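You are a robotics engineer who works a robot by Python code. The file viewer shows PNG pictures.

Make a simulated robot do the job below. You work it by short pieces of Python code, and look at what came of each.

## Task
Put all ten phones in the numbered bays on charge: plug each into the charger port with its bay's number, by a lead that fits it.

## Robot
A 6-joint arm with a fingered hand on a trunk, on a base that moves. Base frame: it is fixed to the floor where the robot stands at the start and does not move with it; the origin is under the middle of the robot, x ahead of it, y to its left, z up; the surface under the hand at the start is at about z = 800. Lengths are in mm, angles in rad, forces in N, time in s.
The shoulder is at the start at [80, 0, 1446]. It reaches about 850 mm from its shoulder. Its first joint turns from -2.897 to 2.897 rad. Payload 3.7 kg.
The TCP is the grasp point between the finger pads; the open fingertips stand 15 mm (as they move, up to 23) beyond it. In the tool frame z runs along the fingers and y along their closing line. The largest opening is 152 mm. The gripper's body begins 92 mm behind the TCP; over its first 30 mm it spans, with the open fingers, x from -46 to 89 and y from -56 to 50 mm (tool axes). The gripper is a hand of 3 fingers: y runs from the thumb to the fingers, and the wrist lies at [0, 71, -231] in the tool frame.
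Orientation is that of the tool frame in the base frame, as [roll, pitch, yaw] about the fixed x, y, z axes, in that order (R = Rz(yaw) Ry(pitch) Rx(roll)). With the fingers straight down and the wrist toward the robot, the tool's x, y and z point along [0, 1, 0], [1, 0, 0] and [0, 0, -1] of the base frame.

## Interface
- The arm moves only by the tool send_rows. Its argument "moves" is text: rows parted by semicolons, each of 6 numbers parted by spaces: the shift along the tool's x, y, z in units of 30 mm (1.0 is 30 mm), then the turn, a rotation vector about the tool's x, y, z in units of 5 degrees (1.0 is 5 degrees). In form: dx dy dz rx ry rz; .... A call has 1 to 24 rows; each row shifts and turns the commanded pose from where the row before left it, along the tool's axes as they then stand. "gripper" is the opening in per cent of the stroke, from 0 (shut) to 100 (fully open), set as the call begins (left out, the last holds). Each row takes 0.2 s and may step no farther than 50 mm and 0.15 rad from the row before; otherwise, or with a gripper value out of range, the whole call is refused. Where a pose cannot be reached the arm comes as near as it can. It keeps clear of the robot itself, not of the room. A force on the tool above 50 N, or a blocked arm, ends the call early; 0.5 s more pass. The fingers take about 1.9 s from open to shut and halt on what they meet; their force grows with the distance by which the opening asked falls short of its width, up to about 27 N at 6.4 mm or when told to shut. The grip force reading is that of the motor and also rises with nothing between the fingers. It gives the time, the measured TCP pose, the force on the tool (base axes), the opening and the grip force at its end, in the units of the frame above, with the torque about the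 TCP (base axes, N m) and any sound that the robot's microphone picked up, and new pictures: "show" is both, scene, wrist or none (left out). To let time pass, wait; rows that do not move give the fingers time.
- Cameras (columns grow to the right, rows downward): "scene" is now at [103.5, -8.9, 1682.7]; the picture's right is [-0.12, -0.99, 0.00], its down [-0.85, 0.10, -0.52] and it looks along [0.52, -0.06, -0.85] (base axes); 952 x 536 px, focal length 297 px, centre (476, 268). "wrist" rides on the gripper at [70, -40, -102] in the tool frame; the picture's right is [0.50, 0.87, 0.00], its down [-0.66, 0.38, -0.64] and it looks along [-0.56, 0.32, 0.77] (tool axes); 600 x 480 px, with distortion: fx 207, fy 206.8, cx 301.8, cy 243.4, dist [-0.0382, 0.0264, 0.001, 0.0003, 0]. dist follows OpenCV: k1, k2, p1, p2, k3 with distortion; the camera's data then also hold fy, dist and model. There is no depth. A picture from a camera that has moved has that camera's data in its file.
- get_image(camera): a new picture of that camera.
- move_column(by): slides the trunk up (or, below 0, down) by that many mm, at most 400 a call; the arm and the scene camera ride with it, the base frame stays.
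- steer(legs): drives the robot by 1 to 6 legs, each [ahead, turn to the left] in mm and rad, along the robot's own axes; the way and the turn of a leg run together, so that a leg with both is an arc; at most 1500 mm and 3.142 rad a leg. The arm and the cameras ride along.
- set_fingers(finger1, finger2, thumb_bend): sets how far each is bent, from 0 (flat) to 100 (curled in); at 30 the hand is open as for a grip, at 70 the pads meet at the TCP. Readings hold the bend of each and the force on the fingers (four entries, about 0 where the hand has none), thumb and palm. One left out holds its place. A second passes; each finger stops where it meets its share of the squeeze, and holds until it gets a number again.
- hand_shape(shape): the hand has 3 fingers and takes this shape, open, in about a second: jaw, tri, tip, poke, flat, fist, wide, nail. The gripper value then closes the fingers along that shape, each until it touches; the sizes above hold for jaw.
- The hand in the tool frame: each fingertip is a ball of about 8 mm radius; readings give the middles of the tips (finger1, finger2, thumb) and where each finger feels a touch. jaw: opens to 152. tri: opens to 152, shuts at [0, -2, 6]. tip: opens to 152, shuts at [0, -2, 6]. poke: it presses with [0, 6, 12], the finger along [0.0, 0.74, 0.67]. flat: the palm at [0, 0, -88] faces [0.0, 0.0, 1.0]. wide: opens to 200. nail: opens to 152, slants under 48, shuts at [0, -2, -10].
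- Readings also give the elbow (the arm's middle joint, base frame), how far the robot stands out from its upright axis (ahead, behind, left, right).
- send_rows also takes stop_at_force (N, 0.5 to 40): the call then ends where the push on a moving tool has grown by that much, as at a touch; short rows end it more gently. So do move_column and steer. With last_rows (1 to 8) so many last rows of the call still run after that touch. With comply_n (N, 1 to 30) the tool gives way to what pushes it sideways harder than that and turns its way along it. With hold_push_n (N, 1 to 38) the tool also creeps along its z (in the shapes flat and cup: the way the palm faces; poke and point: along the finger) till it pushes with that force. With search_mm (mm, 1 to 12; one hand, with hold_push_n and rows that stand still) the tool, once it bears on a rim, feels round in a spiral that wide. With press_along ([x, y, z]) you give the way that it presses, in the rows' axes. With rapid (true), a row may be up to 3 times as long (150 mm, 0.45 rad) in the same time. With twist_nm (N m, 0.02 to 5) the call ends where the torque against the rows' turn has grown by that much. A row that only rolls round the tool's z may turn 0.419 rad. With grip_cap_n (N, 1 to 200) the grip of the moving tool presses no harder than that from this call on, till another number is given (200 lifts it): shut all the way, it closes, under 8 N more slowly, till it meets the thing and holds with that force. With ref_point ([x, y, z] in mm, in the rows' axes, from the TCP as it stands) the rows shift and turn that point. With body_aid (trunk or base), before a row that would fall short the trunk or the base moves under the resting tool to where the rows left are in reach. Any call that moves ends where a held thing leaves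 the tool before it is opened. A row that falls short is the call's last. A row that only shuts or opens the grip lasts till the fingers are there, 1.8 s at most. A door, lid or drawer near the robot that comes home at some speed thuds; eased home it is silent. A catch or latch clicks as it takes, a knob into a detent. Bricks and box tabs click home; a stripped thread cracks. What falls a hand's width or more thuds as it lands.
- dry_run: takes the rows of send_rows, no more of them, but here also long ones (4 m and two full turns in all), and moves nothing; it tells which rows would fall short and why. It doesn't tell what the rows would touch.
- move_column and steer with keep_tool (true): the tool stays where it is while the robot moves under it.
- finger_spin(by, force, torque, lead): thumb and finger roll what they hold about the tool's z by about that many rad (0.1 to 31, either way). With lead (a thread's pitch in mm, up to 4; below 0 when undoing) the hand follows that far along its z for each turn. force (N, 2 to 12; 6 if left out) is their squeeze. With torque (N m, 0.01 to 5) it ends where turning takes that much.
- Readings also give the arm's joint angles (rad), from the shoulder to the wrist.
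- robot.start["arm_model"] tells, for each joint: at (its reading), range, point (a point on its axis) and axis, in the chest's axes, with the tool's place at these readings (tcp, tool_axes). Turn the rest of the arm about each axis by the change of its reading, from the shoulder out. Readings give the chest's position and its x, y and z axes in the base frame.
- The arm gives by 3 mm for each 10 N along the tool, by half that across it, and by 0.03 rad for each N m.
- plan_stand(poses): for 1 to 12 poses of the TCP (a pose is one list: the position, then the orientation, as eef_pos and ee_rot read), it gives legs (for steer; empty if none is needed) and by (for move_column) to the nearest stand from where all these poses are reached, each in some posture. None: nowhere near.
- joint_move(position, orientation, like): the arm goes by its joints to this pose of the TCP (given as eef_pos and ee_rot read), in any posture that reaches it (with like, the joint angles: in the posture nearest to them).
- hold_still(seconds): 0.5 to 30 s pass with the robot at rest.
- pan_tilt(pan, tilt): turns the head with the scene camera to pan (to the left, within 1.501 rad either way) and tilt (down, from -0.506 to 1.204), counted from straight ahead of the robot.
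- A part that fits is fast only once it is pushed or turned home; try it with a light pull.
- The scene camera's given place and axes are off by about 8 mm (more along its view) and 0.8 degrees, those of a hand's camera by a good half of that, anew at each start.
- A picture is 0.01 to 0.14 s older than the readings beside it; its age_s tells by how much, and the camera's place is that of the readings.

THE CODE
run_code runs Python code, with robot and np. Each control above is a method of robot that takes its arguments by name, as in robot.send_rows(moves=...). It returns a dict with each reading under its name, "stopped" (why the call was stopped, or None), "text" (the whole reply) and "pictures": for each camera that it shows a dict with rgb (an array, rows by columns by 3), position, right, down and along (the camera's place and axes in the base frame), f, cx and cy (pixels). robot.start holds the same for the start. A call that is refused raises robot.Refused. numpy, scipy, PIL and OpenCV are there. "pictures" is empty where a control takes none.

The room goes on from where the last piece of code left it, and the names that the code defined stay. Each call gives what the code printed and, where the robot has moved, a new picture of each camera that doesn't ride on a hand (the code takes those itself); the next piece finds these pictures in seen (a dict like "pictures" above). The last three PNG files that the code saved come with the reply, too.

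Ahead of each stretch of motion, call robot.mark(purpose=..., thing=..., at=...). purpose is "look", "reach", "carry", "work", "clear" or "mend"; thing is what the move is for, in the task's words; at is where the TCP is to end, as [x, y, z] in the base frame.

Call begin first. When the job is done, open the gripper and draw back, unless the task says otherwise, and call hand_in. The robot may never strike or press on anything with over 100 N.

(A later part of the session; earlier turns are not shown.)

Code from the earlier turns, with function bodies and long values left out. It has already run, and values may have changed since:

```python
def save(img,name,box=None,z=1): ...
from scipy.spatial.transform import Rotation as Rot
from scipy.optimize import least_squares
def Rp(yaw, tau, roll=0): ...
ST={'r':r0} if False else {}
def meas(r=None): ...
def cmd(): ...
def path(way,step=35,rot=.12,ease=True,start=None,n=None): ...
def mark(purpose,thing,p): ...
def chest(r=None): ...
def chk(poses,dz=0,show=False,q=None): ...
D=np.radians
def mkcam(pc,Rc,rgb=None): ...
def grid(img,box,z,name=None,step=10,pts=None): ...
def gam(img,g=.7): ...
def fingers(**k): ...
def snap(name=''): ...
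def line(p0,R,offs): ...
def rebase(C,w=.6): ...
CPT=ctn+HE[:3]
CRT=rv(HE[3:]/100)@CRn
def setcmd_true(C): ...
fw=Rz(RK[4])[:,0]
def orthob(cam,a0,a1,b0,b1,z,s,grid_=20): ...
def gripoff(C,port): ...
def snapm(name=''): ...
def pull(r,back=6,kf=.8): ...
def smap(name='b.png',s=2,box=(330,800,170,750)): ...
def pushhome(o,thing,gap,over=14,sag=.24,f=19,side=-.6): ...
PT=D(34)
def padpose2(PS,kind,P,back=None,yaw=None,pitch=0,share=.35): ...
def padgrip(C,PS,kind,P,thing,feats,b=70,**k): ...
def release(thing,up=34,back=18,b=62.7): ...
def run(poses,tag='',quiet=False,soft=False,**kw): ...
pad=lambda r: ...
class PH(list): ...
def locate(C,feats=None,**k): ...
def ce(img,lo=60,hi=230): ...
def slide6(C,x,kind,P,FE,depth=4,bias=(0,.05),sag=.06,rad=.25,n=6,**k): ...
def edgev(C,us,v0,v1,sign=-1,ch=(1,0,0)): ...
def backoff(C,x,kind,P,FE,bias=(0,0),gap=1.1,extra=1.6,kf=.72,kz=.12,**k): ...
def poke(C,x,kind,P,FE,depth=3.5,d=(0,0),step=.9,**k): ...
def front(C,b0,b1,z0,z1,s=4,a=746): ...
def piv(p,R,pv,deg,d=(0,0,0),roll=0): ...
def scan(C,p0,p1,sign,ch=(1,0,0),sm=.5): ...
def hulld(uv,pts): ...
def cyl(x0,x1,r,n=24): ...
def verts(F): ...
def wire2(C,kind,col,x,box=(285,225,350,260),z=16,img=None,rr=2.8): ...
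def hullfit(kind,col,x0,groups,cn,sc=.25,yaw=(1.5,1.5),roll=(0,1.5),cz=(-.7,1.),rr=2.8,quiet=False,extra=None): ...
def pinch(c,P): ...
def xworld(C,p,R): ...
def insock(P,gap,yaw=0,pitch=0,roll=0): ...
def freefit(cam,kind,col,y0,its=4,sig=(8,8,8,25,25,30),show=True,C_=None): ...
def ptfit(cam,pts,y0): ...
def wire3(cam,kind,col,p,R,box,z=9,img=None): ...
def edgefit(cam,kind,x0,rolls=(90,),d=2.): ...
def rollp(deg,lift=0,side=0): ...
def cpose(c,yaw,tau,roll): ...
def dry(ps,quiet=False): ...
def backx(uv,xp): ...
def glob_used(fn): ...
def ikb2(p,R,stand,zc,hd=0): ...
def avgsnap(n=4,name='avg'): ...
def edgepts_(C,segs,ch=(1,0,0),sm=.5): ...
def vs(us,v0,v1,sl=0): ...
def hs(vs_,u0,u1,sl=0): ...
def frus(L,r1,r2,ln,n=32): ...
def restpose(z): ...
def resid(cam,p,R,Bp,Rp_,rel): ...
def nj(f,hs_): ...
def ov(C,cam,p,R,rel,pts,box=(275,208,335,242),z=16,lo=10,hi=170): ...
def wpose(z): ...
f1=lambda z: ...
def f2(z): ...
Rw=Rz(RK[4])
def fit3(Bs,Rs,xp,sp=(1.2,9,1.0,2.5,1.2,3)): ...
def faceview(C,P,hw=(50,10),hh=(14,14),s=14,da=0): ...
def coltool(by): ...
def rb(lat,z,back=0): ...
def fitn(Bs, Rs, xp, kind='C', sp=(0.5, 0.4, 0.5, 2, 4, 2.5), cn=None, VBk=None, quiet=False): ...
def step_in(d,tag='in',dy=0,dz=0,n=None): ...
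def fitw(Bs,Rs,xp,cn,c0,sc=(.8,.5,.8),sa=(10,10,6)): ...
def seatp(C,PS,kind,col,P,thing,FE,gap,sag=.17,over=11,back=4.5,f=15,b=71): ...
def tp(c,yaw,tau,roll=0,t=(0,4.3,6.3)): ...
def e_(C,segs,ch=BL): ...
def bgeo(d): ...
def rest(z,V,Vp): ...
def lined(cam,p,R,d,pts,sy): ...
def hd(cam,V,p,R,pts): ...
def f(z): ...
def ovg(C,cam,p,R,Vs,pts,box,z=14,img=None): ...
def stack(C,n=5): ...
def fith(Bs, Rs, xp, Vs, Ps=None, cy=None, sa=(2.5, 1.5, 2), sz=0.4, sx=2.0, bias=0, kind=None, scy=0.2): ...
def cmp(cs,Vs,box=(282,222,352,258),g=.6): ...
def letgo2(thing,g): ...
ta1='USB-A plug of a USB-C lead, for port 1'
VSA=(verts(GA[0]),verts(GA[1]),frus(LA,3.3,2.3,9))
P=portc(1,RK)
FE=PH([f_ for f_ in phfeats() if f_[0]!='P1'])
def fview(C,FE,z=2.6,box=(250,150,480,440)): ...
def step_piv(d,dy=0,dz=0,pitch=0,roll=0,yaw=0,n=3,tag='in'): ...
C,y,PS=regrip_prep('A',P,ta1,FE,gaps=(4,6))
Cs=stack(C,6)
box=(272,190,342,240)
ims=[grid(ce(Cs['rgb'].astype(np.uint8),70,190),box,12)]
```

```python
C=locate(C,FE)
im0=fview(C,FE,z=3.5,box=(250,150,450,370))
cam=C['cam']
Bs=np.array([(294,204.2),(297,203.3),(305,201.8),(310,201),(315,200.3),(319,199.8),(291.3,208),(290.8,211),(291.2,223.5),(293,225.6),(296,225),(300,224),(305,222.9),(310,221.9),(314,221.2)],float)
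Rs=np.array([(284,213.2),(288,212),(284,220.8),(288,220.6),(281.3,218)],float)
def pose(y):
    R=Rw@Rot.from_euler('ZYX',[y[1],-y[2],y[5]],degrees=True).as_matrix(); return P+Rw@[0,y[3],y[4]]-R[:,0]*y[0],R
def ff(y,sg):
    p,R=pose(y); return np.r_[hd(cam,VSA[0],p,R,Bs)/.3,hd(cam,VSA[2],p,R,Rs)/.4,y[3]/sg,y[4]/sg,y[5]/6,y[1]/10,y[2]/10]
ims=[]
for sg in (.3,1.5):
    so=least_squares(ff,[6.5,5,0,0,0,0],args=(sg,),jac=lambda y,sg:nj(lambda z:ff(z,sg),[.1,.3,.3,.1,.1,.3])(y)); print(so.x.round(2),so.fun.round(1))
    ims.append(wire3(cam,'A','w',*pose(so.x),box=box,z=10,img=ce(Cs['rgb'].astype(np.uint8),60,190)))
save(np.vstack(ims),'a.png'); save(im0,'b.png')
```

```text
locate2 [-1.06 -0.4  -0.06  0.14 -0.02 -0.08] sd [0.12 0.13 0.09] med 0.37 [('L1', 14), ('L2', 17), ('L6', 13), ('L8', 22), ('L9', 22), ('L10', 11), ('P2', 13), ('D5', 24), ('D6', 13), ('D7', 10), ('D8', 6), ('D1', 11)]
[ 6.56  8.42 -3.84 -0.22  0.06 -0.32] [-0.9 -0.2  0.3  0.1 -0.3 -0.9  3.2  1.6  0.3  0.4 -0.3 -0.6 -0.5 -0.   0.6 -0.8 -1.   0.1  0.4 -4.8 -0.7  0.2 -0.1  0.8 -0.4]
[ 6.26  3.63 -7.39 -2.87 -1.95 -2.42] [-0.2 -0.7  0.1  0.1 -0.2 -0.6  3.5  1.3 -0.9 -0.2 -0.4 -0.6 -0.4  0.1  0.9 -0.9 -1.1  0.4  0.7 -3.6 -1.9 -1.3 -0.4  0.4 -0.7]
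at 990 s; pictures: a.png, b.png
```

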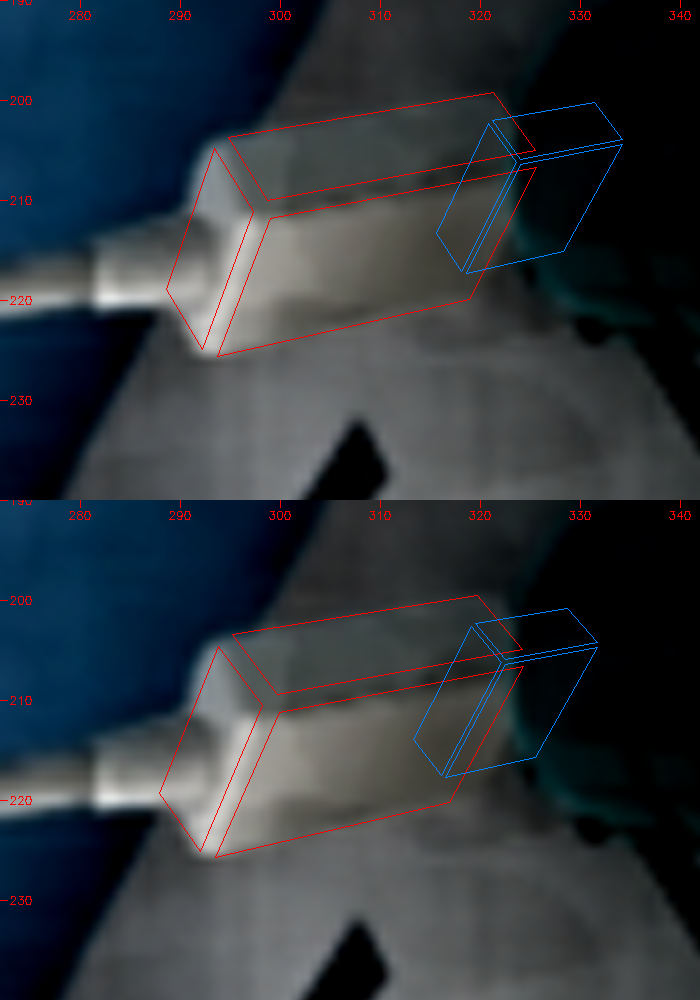

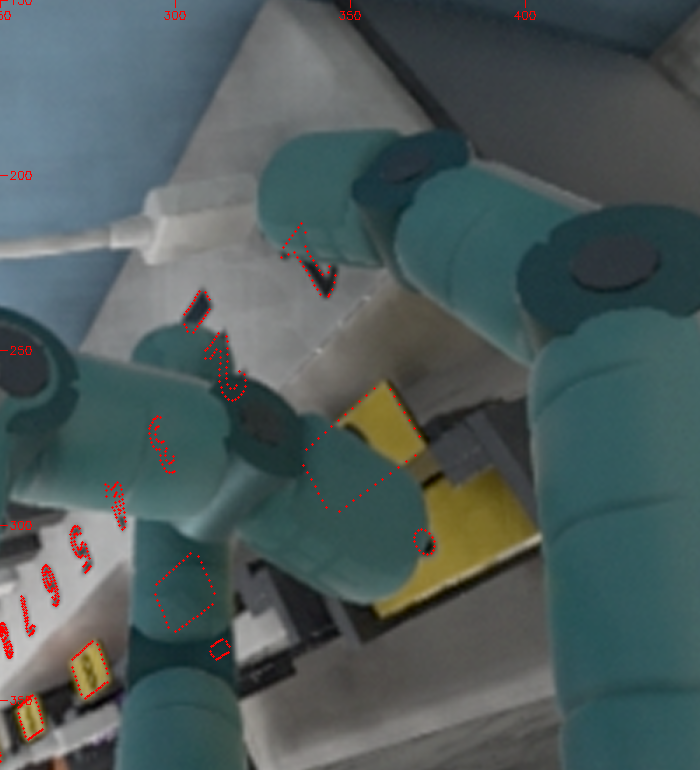

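```python
PS=pose([7,8,-3,-.2,0,0]); G=padpose2(PS,'A',P); print(G[0],meas()[0])
ps=path([(G[0]+[0,0,12],G[1]),G],step=10)
pp=ps+line(G[0],G[1],[fw*d for d in (5,10,15,21)])
print(chk(pp)); print(dry(pp))
```

```text
[715.12 601.66 837.86] [714.04 605.32 855.8 ]
(np.float64(0.212), np.float64(0.0), array([[-0.48,  0.59,  0.  ,  0.83,  0.05, -1.59,  0.64],
       [-0.46,  0.55,  0.  ,  0.89,  0.07, -1.6 ,  0.53],
       [-0.44,  0.54,  0.  ,  0.89,  0.08, -1.59,  0.46],
       [-0.44,  0.54,  0.  ,  0.85,  0.08, -1.56,  0.46],
       [-0.44,  0.55,  0.  ,  0.84,  0.08, -1.54,  0.46],
       [-0.43,  0.57,  0.  ,  0.79,  0.08, -1.52,  0.45],
       [-0.43,  0.6 ,  0.  ,  0.75,  0.08, -1.5 ,  0.45],
       [-0.42,  0.62,  0.  ,  0.7 ,  0.08, -1.48,  0.44],
       [-0.42,  0.66,  0.  ,  0.63,  0.08, -1.45,  0.43]]))
dry: ok
True
at 990 s; pictures: scene
```

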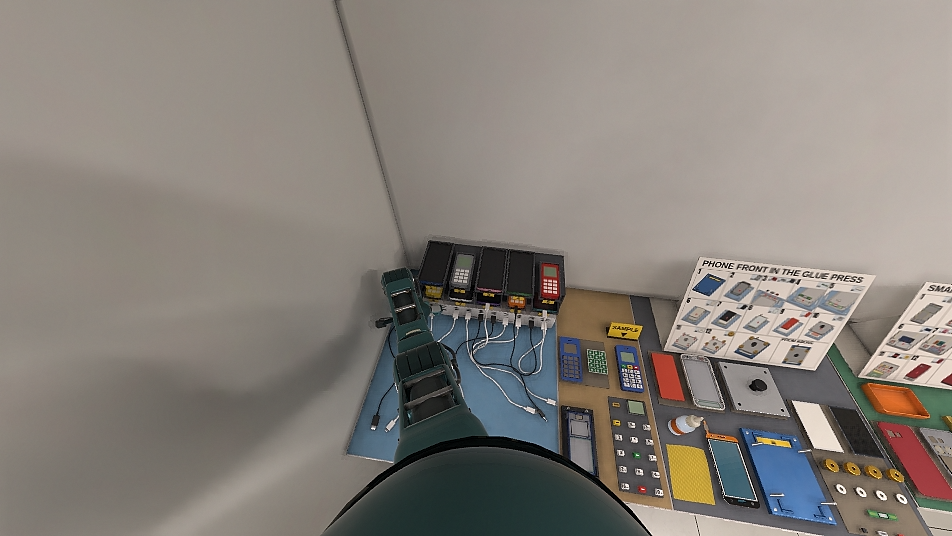

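```python
C,o=padgrip(C,PS,'A',P,ta1,FE,b=71)
save(gam(C['rgb'],.8),'a.png',z=2)
save(wire3(C['cam'],'A','w',*insock(P,7.0),box=(270,200,350,260),z=10),'b.png')
```

```text
to pads t 990.9 stop None p [714.95 599.95 839.  ] err [-0.18 -1.72  1.14] rerr [ 0.06 -0.17  0.1 ] F [-0.9   0.31  0.2 ] ff [0.0, 0.0, 0.0, 0.0, 0.0, 0.0] zc 1428.4
locate2 [-0.35 -0.79 -0.38 -0.    0.07  0.04] sd [0.16 0.1  0.07] med 0.36 [('L6', 20), ('S6', 16), ('L8', 22), ('L9', 22), ('L10', 11), ('D4', 37), ('D5', 31), ('D6', 20), ('D7', 12), ('D8', 14), ('D9', 10), ('D1', 34)]
landing [-0.42 -2.07  0.54] [0.0, 0.0]
trim t 991.4 stop None p [716.17 602.67 836.4 ] err [ 1.04  1.   -1.46] rerr [-0.   -0.17  0.16] F [-0.05 -0.72 -1.1 ] ff [0.0, 0.0, 0.0, 0.0, 0.1, 0.1] zc 1428.4
fingers None [65.0, 65.0, 100.0] [(16.1, 8.4), (16.8, 8.7), (-30.1, -39.5)] [7.6, 7.9, 0.1, 0.0, 0.0, 0.0]
[array([11.2,  8.2, -3.7]), array([11.4, -8.1, -4.3])] [ 0.15  0.06 -0.19]
locate2 [-0.32 -0.25  0.34  0.01  0.04  0.01] sd [0.18 0.12 0.08] med 0.37 [('L6', 12), ('S6', 10), ('L8', 22), ('L9', 22), ('L10', 11), ('D4', 34), ('D5', 31), ('D6', 20), ('D7', 12), ('D8', 15), ('D9', 11), ('D1', 31)]
grip [-23.09  -1.55  -2.47]
at 992 s; pictures: scene, a.png, b.png
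```

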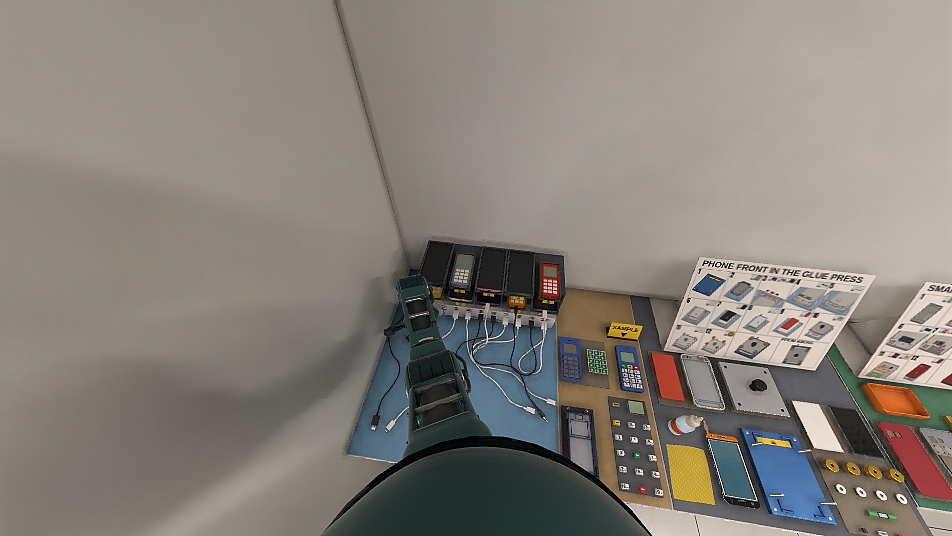

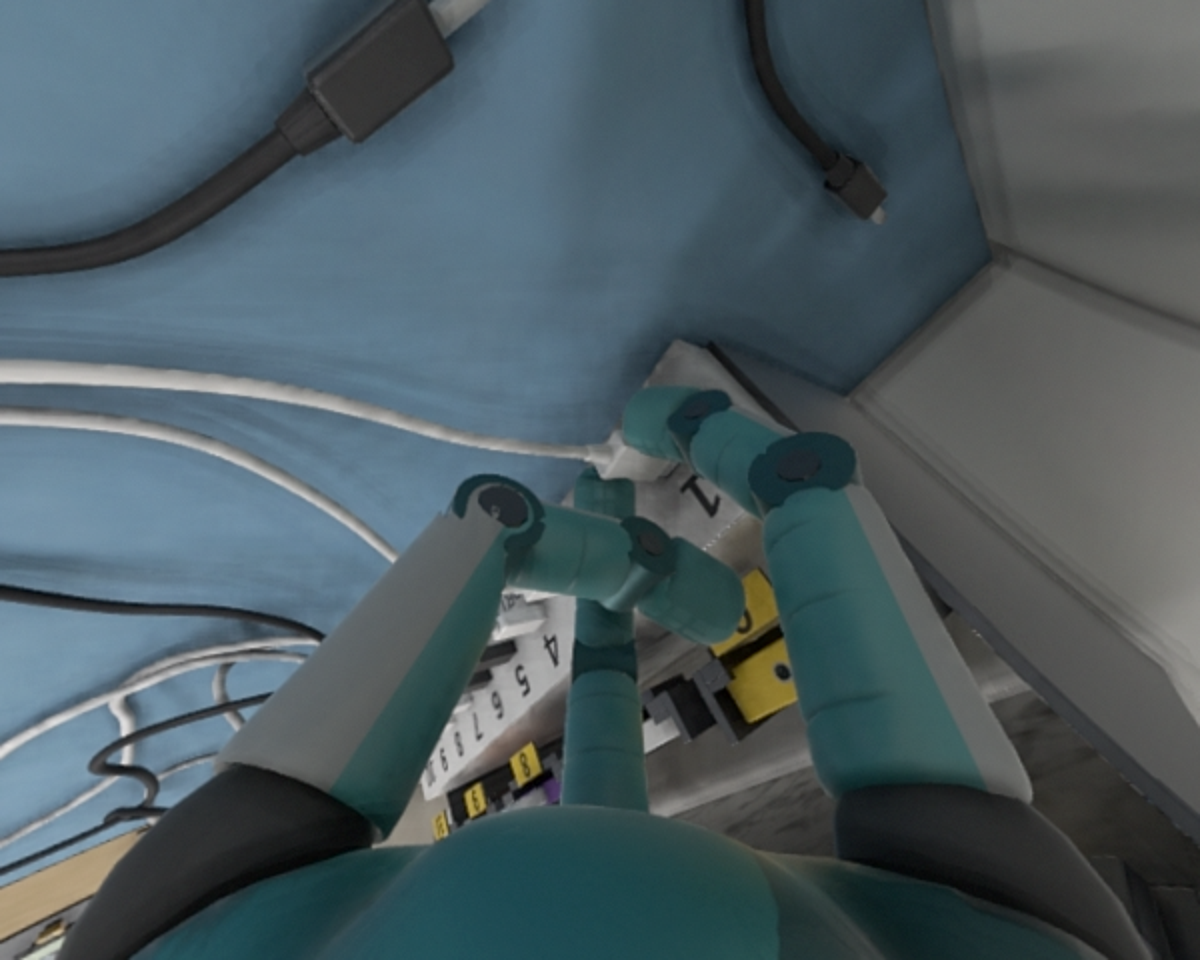

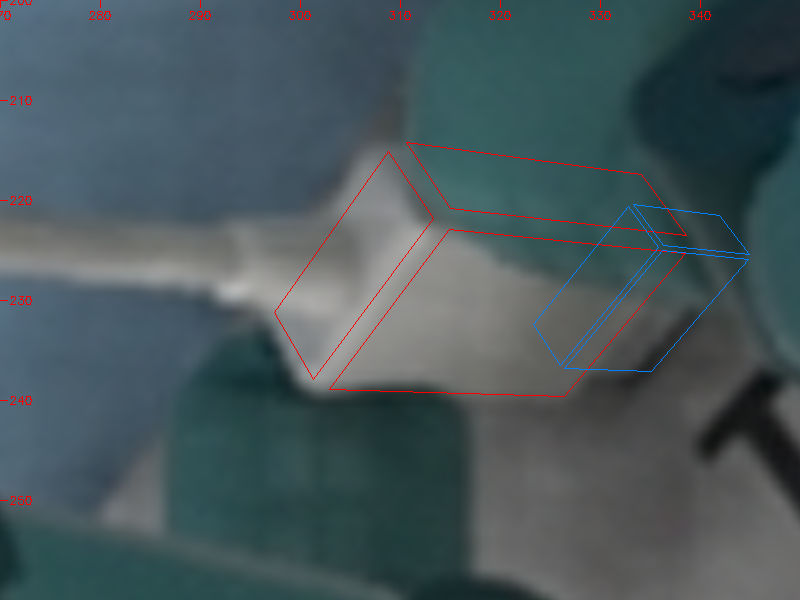

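```python
setcmd_true(C); o_=o.copy(); o_[2]=-1.8
r=pushhome(o_,ta1,7,side=0,sag=.17,over=14,f=19)
C=snapm('pads'); locate(C,FE,quiet=True); o2=gripoff(C,P); print('grip now',o2,'moved',o2-o); save(gam(C['rgb'],.8),'a.png',z=2)
if r.get('heard')=='snap':
    r=pull(ST['r'],6,kf=.75); C=snapm('pulled'); locate(C,FE,quiet=True); print(gripoff(C,P))
save(wire3(C['cam'],'A','w',*insock(P,0.3),box=(270,200,350,260),z=10),'b.png')
```

```text
{'heard': 'snap'}
push t 994.4 stop None p [727.76 603.44 839.3 ] err [-8.73  0.28 -2.64] rerr [-0.36  0.83 -0.02] F [-17.37  -1.87   0.9 ] ff [13.9, 16.3, 0.1, 0.1, 0.0, 0.0] zc 1428.5
heard snap [-17.37  -1.87   0.9 ] [array([10.8,  7.7, -3. ]), array([11. , -7.9, -2.7])]
grip now [-12.79  -0.3    0.39] moved [10.3   1.26  2.86]
pull t 995.5 stop None p [723.61 604.12 841.2 ] err [6.16 1.71 1.42] rerr [ 0.03 -0.21 -0.07] F [ 6.08 -1.29 -1.7 ] ff [5.9, 7.1, 0.0, 0.0, 0.0, 0.0] zc 1428.8
pull force [ 5.42 -1.67 -2.28] None
[-15.7    0.37   0.34]
at 996 s; pictures: scene, a.png, b.png
```

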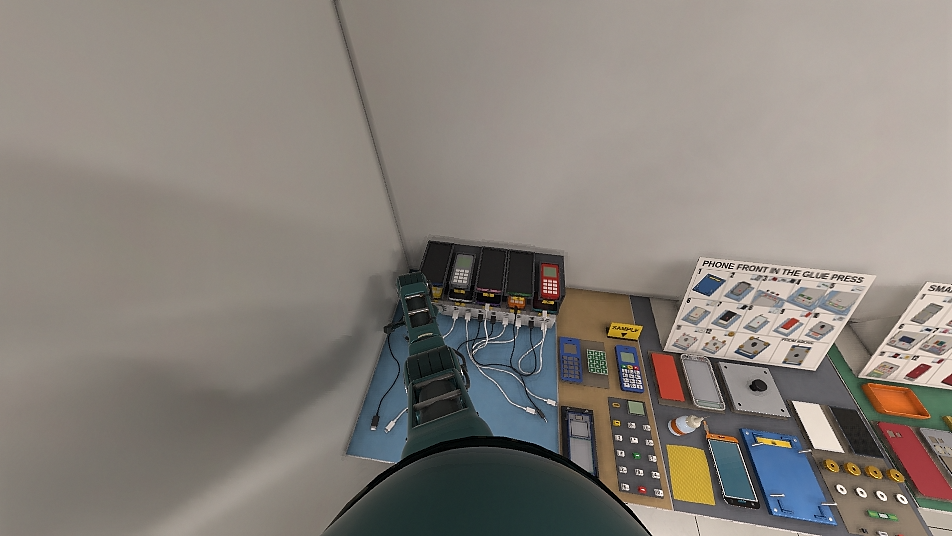

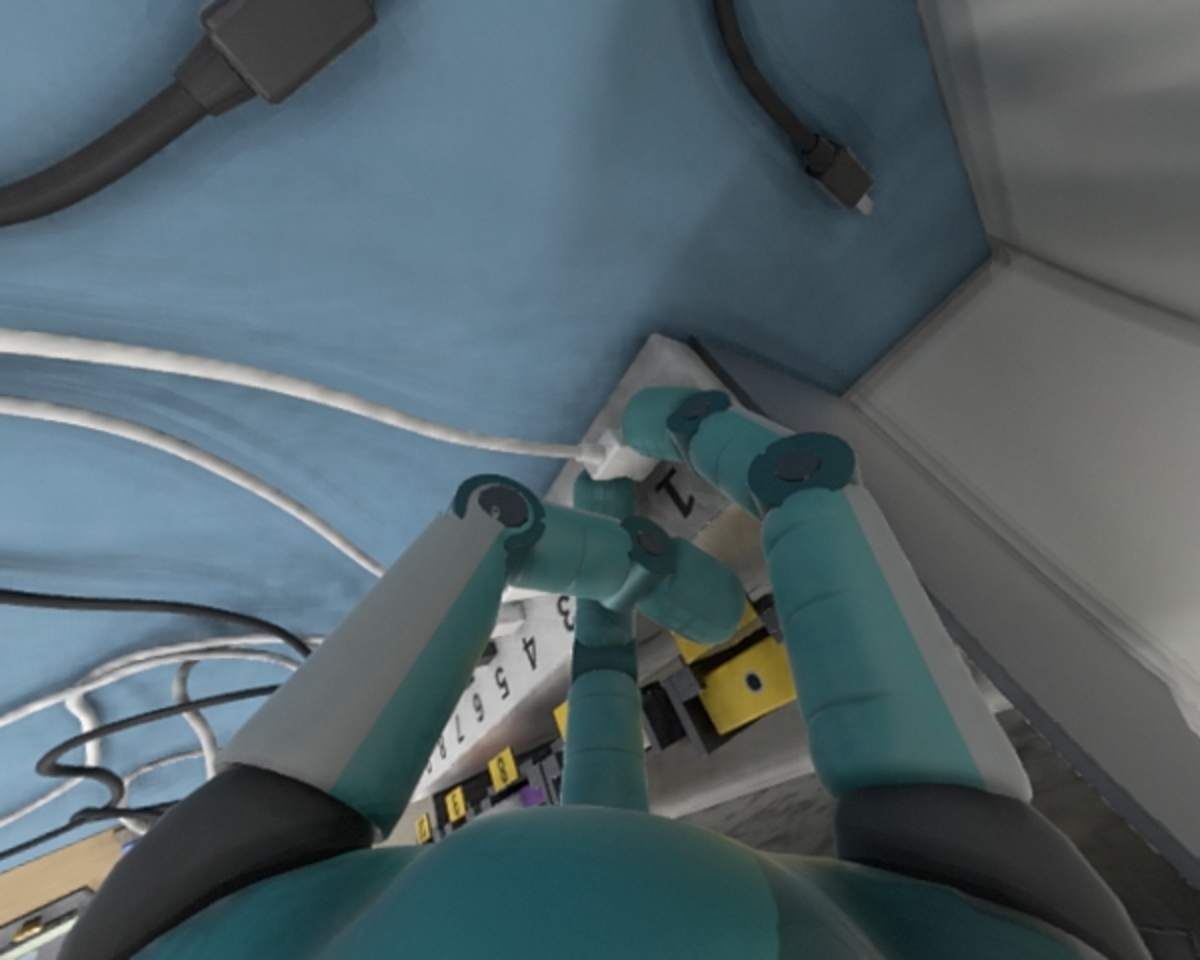

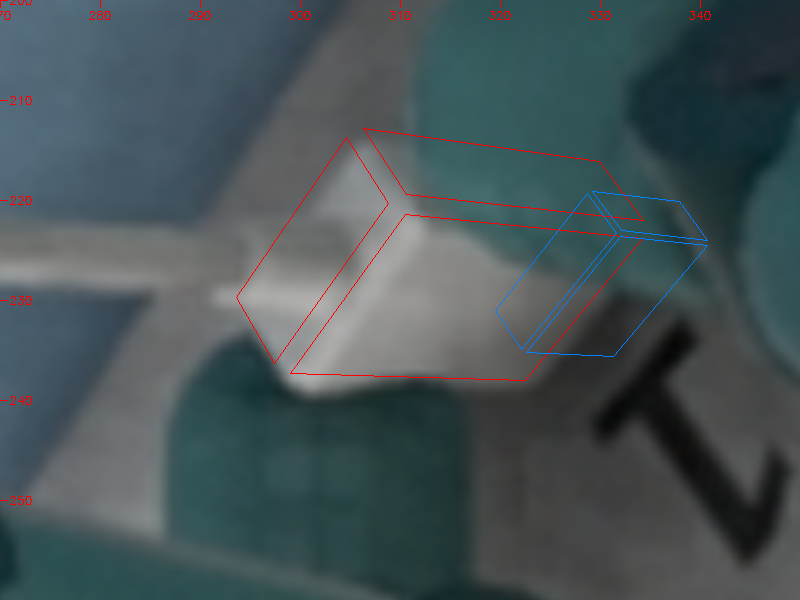

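```python
im1=orthob(C['cam'],480,860,480,760,805,2.4)
save(gam(im1,.7),'a.png')
smap('b.png')
```

```text
at 996 s; pictures: a.png, b.png
```

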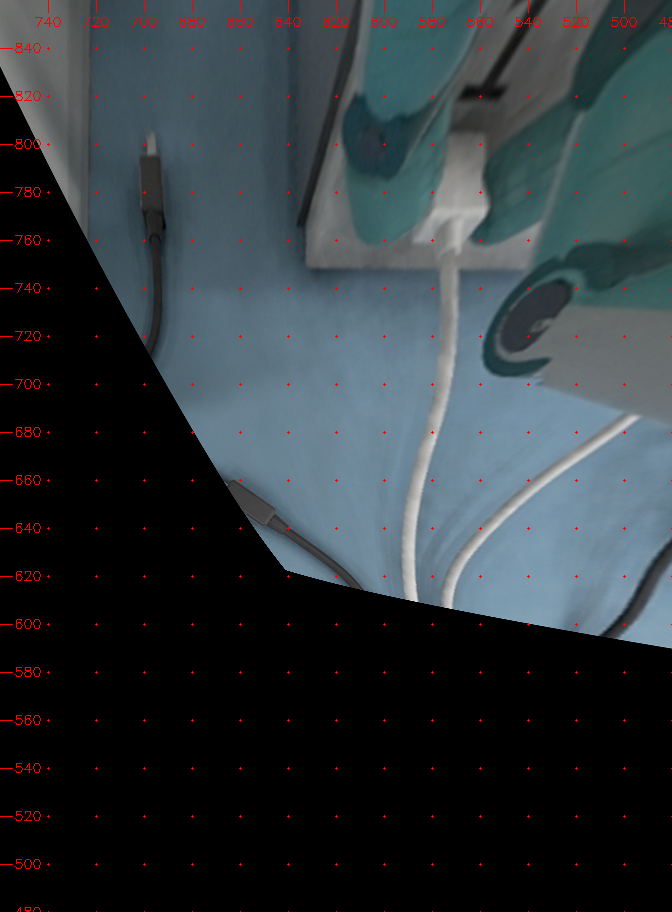

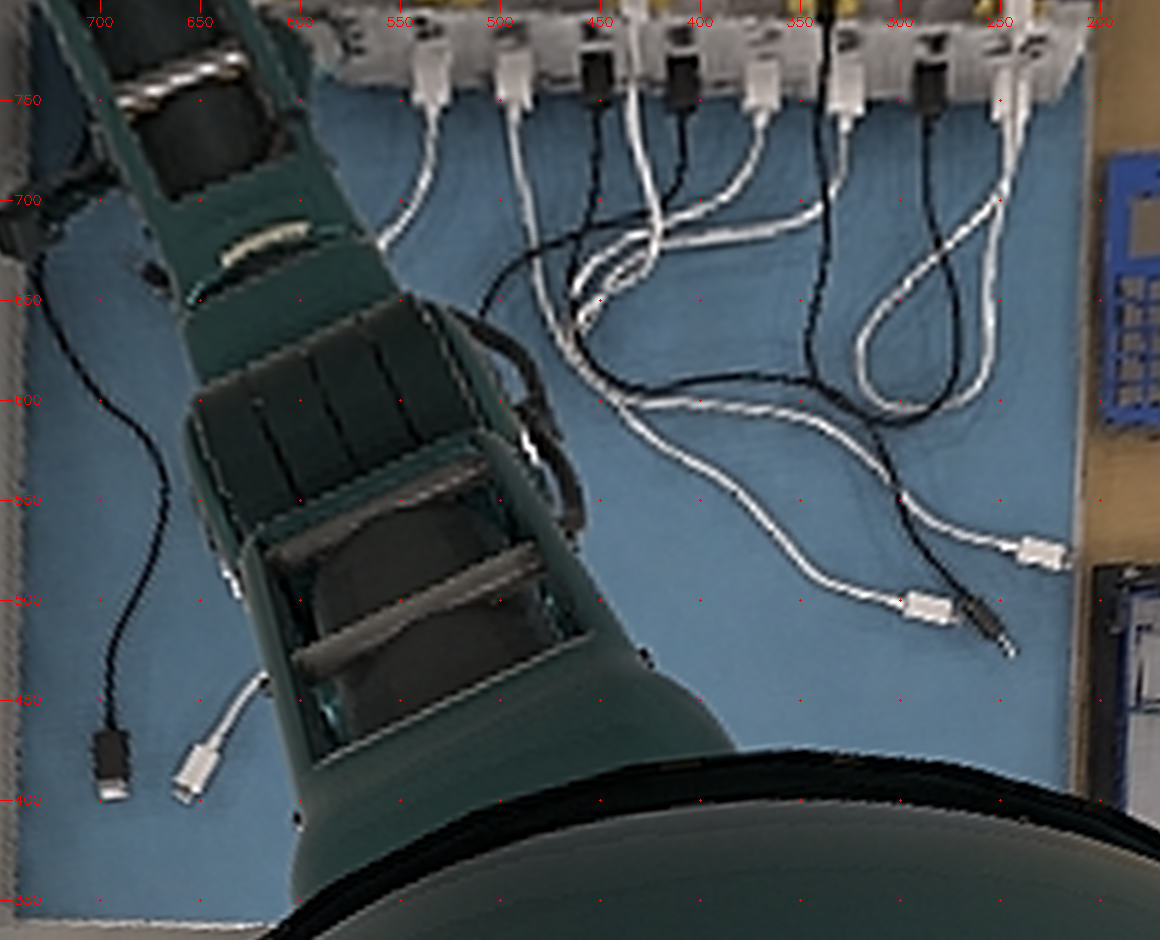

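```python
q0=np.array(ST['r']['joint angles']); pc,Rc=chest(); print(pc,q0)
def tryp(ps,dz=0,q=None,lab=''):
    c=chk(ps,dz=dz,q=q); print(lab,len(ps),c[0],c[1],c[2][-1].round(2)); return c[2][-1]
p,R=cmd()
w1=[(p+[-8,0,30],R),(np.array([640,610,890.]),Rp(D(20),D(32))),(np.array([500,660,880.]),Rp(D(75),D(34))),tp((420,700,845),90,36)]
ps=path(w1,step=40,rot=.135); q1=tryp(ps,lab='to sweep')
for yw in (120,140,150,160,170,180):
    ps=path([(np.array([430,655,797.]),Rp(D(yw),PT))],start=w1[-1]); q2=tryp(ps,q=q1,lab='pinch %d'%yw)
for pt,yw,ta,ro in (((430,600,900),120,34,0),((430,560,950),60,45,0),((450,560,1000),20,55,0),((480,560,1050),0,65,0),((520,580,1100),0,75,0),((540,600,1150),0,85,0),((500,600,1150),0,85,0),((450,600,1150),0,80,0),((450,600,1100),0,70,0)):
    for dz in (0,50):
        m,q=ikb2(np.array(pt,float),Rp(D(yw),D(ta),D(ro)),(172,399),1428+dz,hd=.019); print(pt,yw,ta,dz,round(m,2),None if q is None else q.round(2))
```

```text
[ 173.51  398.49 1428.8 ] [-0.44  0.57  0.    0.81  0.07 -1.53  0.46]
to sweep 15 0.086 0.0 [-0.89 -0.08  0.    1.75 -0.04 -1.72 -0.67]
pinch 120 6 0.308 0.0 [-0.72 -0.01  0.    1.49 -0.1  -1.5  -1.35]
pinch 140 9 0.301 0.0 [-0.72  0.06  0.    1.41 -0.11 -1.45 -1.69]
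pinch 150 11 0.298 0.0 [-0.73  0.1   0.    1.36 -0.1  -1.43 -1.86]
pinch 160 12 0.298 0.0 [-0.74  0.13  0.    1.31 -0.1  -1.4  -2.02]
pinch 170 14 0.297 0.0 [-0.76  0.17  0.    1.27 -0.09 -1.37 -2.17]
pinch 180 15 0.296 0.0 [-0.78  0.2   0.    1.23 -0.08 -1.35 -2.33]
(430, 600, 900) 120 34 0 0.13 [-0.56 -0.12  0.    2.   -0.11 -1.88 -1.55]
(430, 600, 900) 120 34 50 0.31 [-0.56 -0.13  0.    1.82 -0.11 -1.69 -1.53]
(430, 560, 950) 60 45 0 0.16 [-0.45 -0.46  0.    2.38  0.05 -1.84 -0.56]
(430, 560, 950) 60 45 50 0.36 [-0.45 -0.48  0.    2.2   0.05 -1.64 -0.57]
(450, 560, 1000) 20 55 0 0.07 [-1.06 -0.48  0.    2.5  -0.18 -1.81  0.67]
(450, 560, 1000) 20 55 50 0.24 [-1.06 -0.52  0.    2.32 -0.17 -1.6   0.7 ]
(480, 560, 1050) 0 65 0 0.01 [-1.25 -0.3   0.    2.48 -0.46 -2.    1.04]
(480, 560, 1050) 0 65 50 0.21 [-1.25 -0.36  0.    2.32 -0.43 -1.79  1.14]
(520, 580, 1100) 0 75 0 0.05 [-1.21 -0.2   0.    2.47 -0.62 -1.96  0.89]
(520, 580, 1100) 0 75 50 0.23 [-1.21 -0.27  0.    2.32 -0.58 -1.77  1.03]
(540, 600, 1150) 0 85 0 0.1 [-1.24 -0.11  0.    2.45 -0.79 -1.91  0.82]
(540, 600, 1150) 0 85 50 0.26 [-1.24 -0.2   0.    2.31 -0.75 -1.75  0.98]
(500, 600, 1150) 0 85 0 -1 None
(500, 600, 1150) 0 85 50 0.15 [-1.43 -0.23  0.    2.33 -0.82 -1.86  1.1 ]
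(450, 600, 1150) 0 80 0 -1 None
(450, 600, 1150) 0 80 50 -1 None
(450, 600, 1100) 0 70 0 -1 None
(450, 600, 1100) 0 70 50 -1 None
at 996 s; pictures: none, as the robot has not moved
```

```python
pre=release(ta1)
run(path(pre,step=14,ease=False),'clear',quiet=True)
C=snap('port1 done')
ta10='USB-A plug of a barrel lead, for port 2'
tS=(0,7,8)
H=tp((428,660,850),68,34,t=tS)
ps=path([(np.array([630,608,892.]),Rp(D(16),D(33))),(np.array([500,640,878.]),Rp(D(55),D(34))),H],step=40,rot=.135)
print(chk(ps)[:2])
mark('reach','USB-C plug lying next to the lead for port 2',tp((425,662,812),68,34,t=tS)[0])
r=run(ps,'hover')
r=fingers(finger1=66,finger2=66)
C1_=C; C=snap('hover'); rebase(C,.8); cam=mkcam(cmd()[0]+cmd()[1]@CPT,cmd()[1]@CRT,C['rgb']); C['cam']=cam
save(gam(C['rgb'],.8),'a.png',z=2)
save(gam(orthob(cam,350,640,500,760,806,3.4),.8),'b.png')
save(gam(C1_['rgb'],.8),'c.png',z=1.5)
```

```text
fingers None [62.0, 62.0, 100.0] [(22.9, 7.3), (23.3, 6.9), (-30.1, -39.5)] [0.0, 0.0, 0.0, 0.0, 0.1, 0.0]
(np.float64(0.085), np.float64(0.0))
hover t 1000.2 stop None p [425.31 652.17 854.5 ] err [1.16 1.7  1.78] rerr [-0.24 -0.15 -0.16] F [-0.65  0.63 -0.8 ] ff [0.0, 0.0, 0.0, 0.0, 0.0, 0.0] zc 1427.7
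fingers None [66.0, 66.0, 100.0] [(16.4, 6.7), (15.7, 6.5), (-30.1, -39.5)] [0.0, 0.1, 0.0, 0.0, 0.1, 0.0]
at 1001 s; pictures: scene, a.png, b.png, c.png
```

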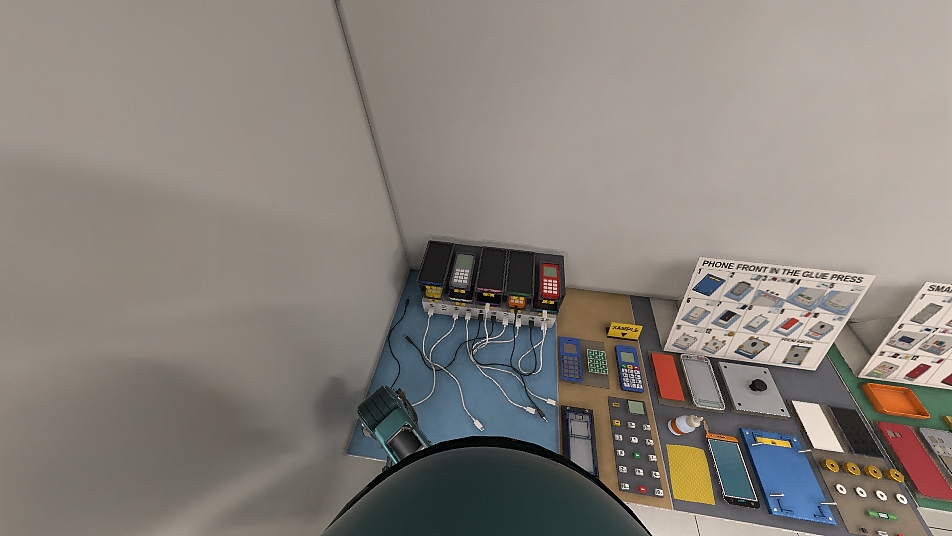

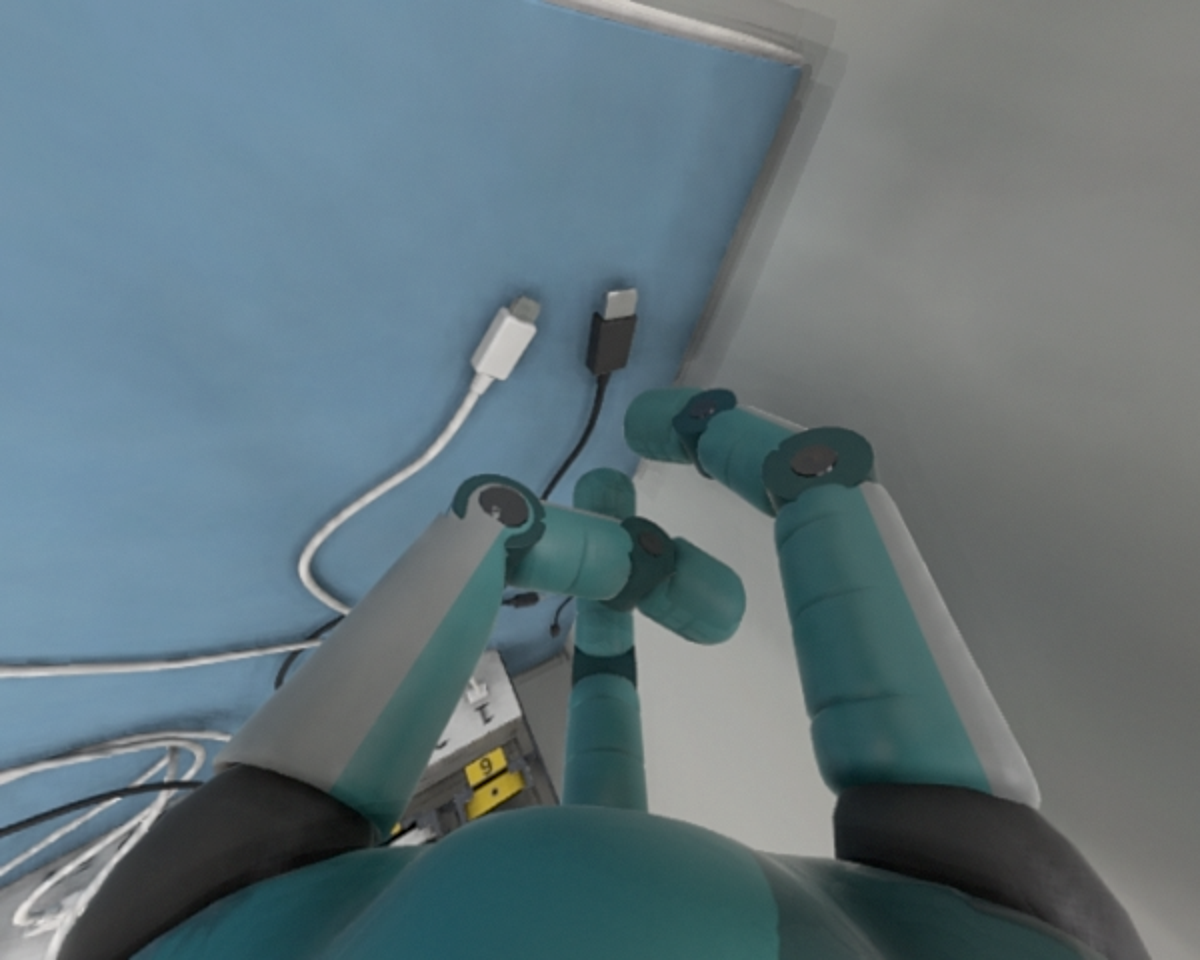

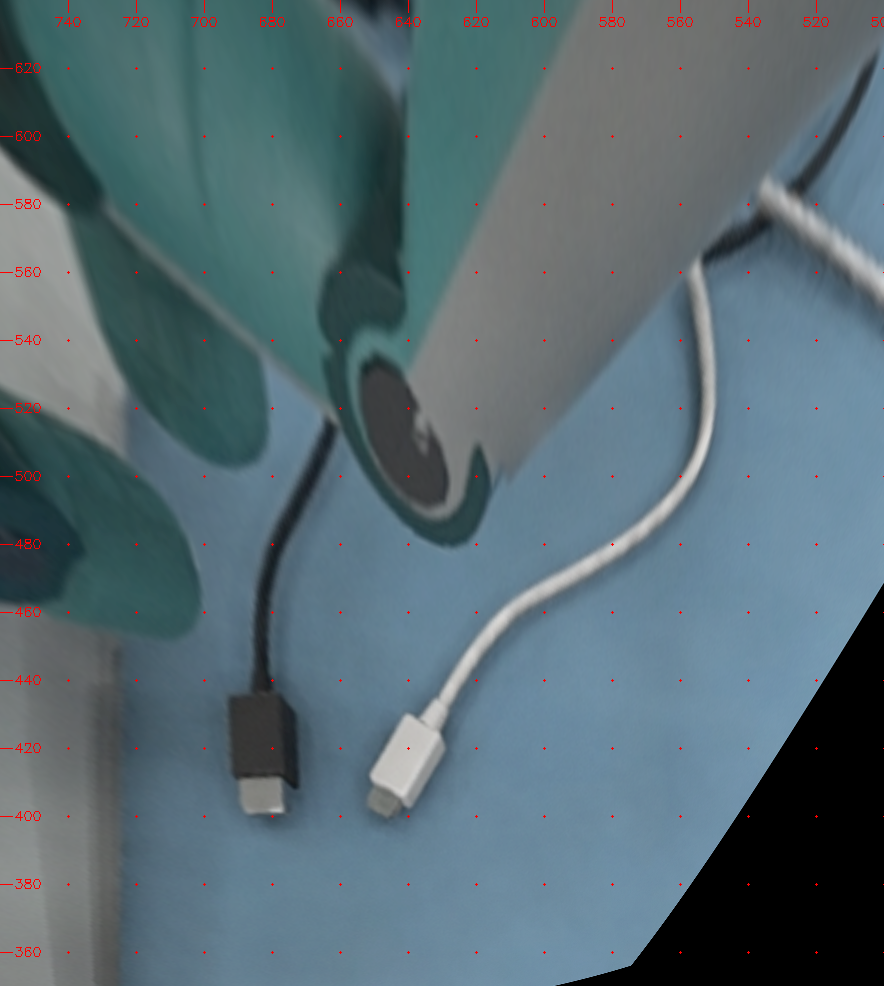

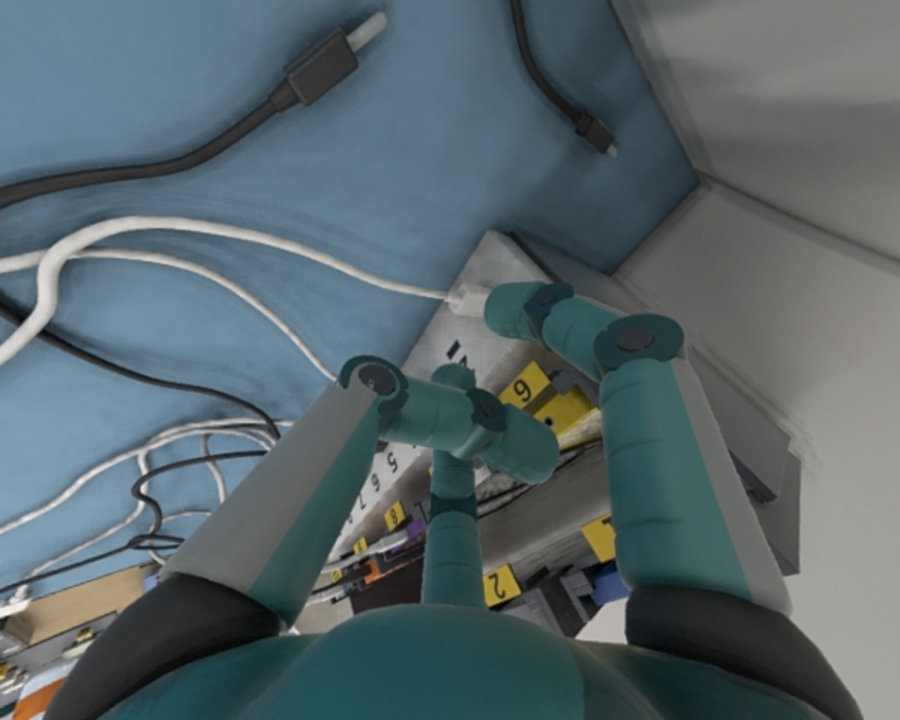

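```python
tS=(0,8,6.6)
def hv(d): return np.array([np.cos(D(d)),np.sin(D(d)),0])
c1=np.array([424.3,652.8,812.6]); c2=c1-hv(58)*40
c3=np.array([424,705,812.6]); c4=c3-hv(70)*42
ps=path([tp(c1+[0,0,14],60,34,t=tS),tp(c1,59,34,t=tS)],step=14)
r=run(ps,'down'); 
mark('work','USB-C plug lying next to the lead for port 2',tp(c2,58,34,t=tS)[0])
r=run(path([tp(c2,58,34,t=tS)],step=12),'nudge C2')
Cq=snap('nudged')
mark('reach',ta10,tp(c3,70,34,t=tS)[0])
ps=path([tp(c2+hv(58)*8+[0,0,16],60,34,t=tS),tp(c3+[0,-6,20],70,34,t=tS),tp(c3+[0,0,12],70,34,t=tS)],step=22)
r=run(ps,'over')
C=snap('over'); rebase(C,.8); cam=mkcam(cmd()[0]+cmd()[1]@CPT,cmd()[1]@CRT,C['rgb']); C['cam']=cam
save(gam(C['rgb'],.8),'a.png',z=2)
save(gam(orthob(cam,350,500,560,760,806,4.4),.8),'b.png')
```

```text
down t 1002.4 stop None p [418.75 646.62 813.4 ] err [-0.23  2.67 -0.2 ] rerr [-0.1   0.26  0.24] F [0.45 0.41 0.2 ] ff [0.0, 0.0, 0.1, 0.0, 0.0, 0.0] zc 1427.7
nudge C2 t 1003.7 stop None p [396.97 610.75 815.  ] err [-0.66  0.63  1.4 ] rerr [-0.06  0.1   0.39] F [-0.02  1.28  1.4 ] ff [0.3, 1.3, 0.1, 0.0, 0.0, 0.1] zc 1427.7
{'stopped in row 3': 'the held thing left the tool; the commanded pose is now the measured one'}
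over t 1004.6 stop stopped in row 3: the held thing left the tool; the commanded pose is now the measured one p [400.34 614.46 820.8 ] err [0. 0. 0.] rerr [0. 0. 0.] F [-1.09 -0.92 -0.3 ] ff [0.0, 0.1, 0.0, 0.0, 0.0, 0.0] zc 1428.7
Traceback (most recent call last):
  File "code557", line 12, in <module>
    r=run(ps,'over')
  File "code197", line 15, in run
    if short or not ('stop_at_force' in kw or soft): raise Short(r['stopped'] or 'short')
                                                     ^^^^^^^^^^^^^^^^^^^^^^^^^^^^^^^^^^^^
Short: stopped in row 3: the held thing left the tool; the commanded pose is now the measured one
at 1005 s; pictures: scene
```

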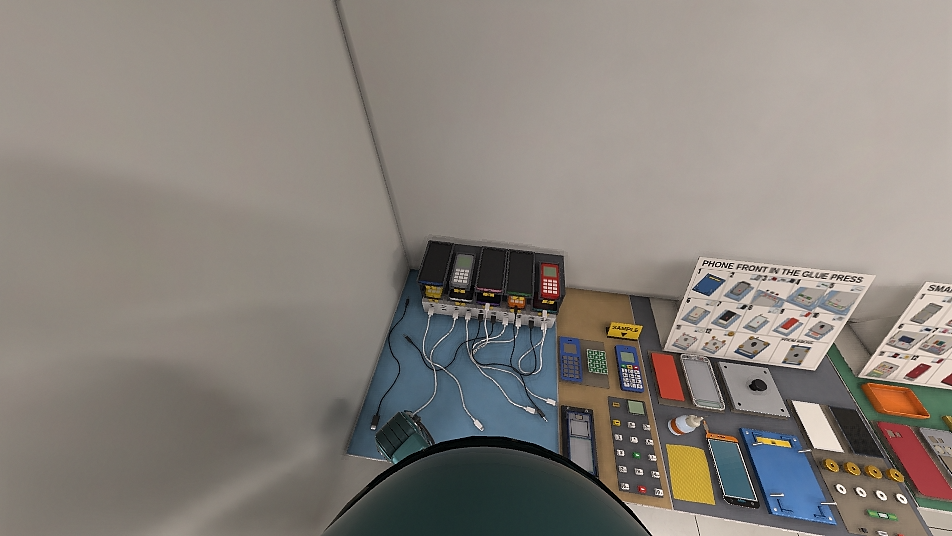

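```python
Cq=snap('left C2'); save(gam(Cq['rgb'],.8),'c.png',z=1.5)
ps=path([tp(c2+hv(58)*14+[0,0,17],60,34,t=tS),tp(c3+[0,-6,20],70,34,t=tS),tp(c3+[0,0,12],70,34,t=tS)],step=22)
r=run(ps,'over')
C=snap('over'); rebase(C,.8); cam=mkcam(cmd()[0]+cmd()[1]@CPT,cmd()[1]@CRT,C['rgb']); C['cam']=cam
save(gam(C['rgb'],.8),'a.png',z=2)
save(gam(orthob(cam,350,500,560,760,806,4.4),.8),'b.png'); print(cmd()[0]+cmd()[1]@np.array(tS))
```

```text
over t 1006.3 stop None p [420.39 695.02 825.2 ] err [-0.08 -0.28 -0.4 ] rerr [-0.15  0.06 -0.21] F [-0.59 -0.93 -0.5 ] ff [0.1, 0.1, 0.0, 0.1, 0.0, 0.1] zc 1428.3
[424.25 705.38 824.76]
at 1006 s; pictures: scene, c.png, a.png, b.png
```

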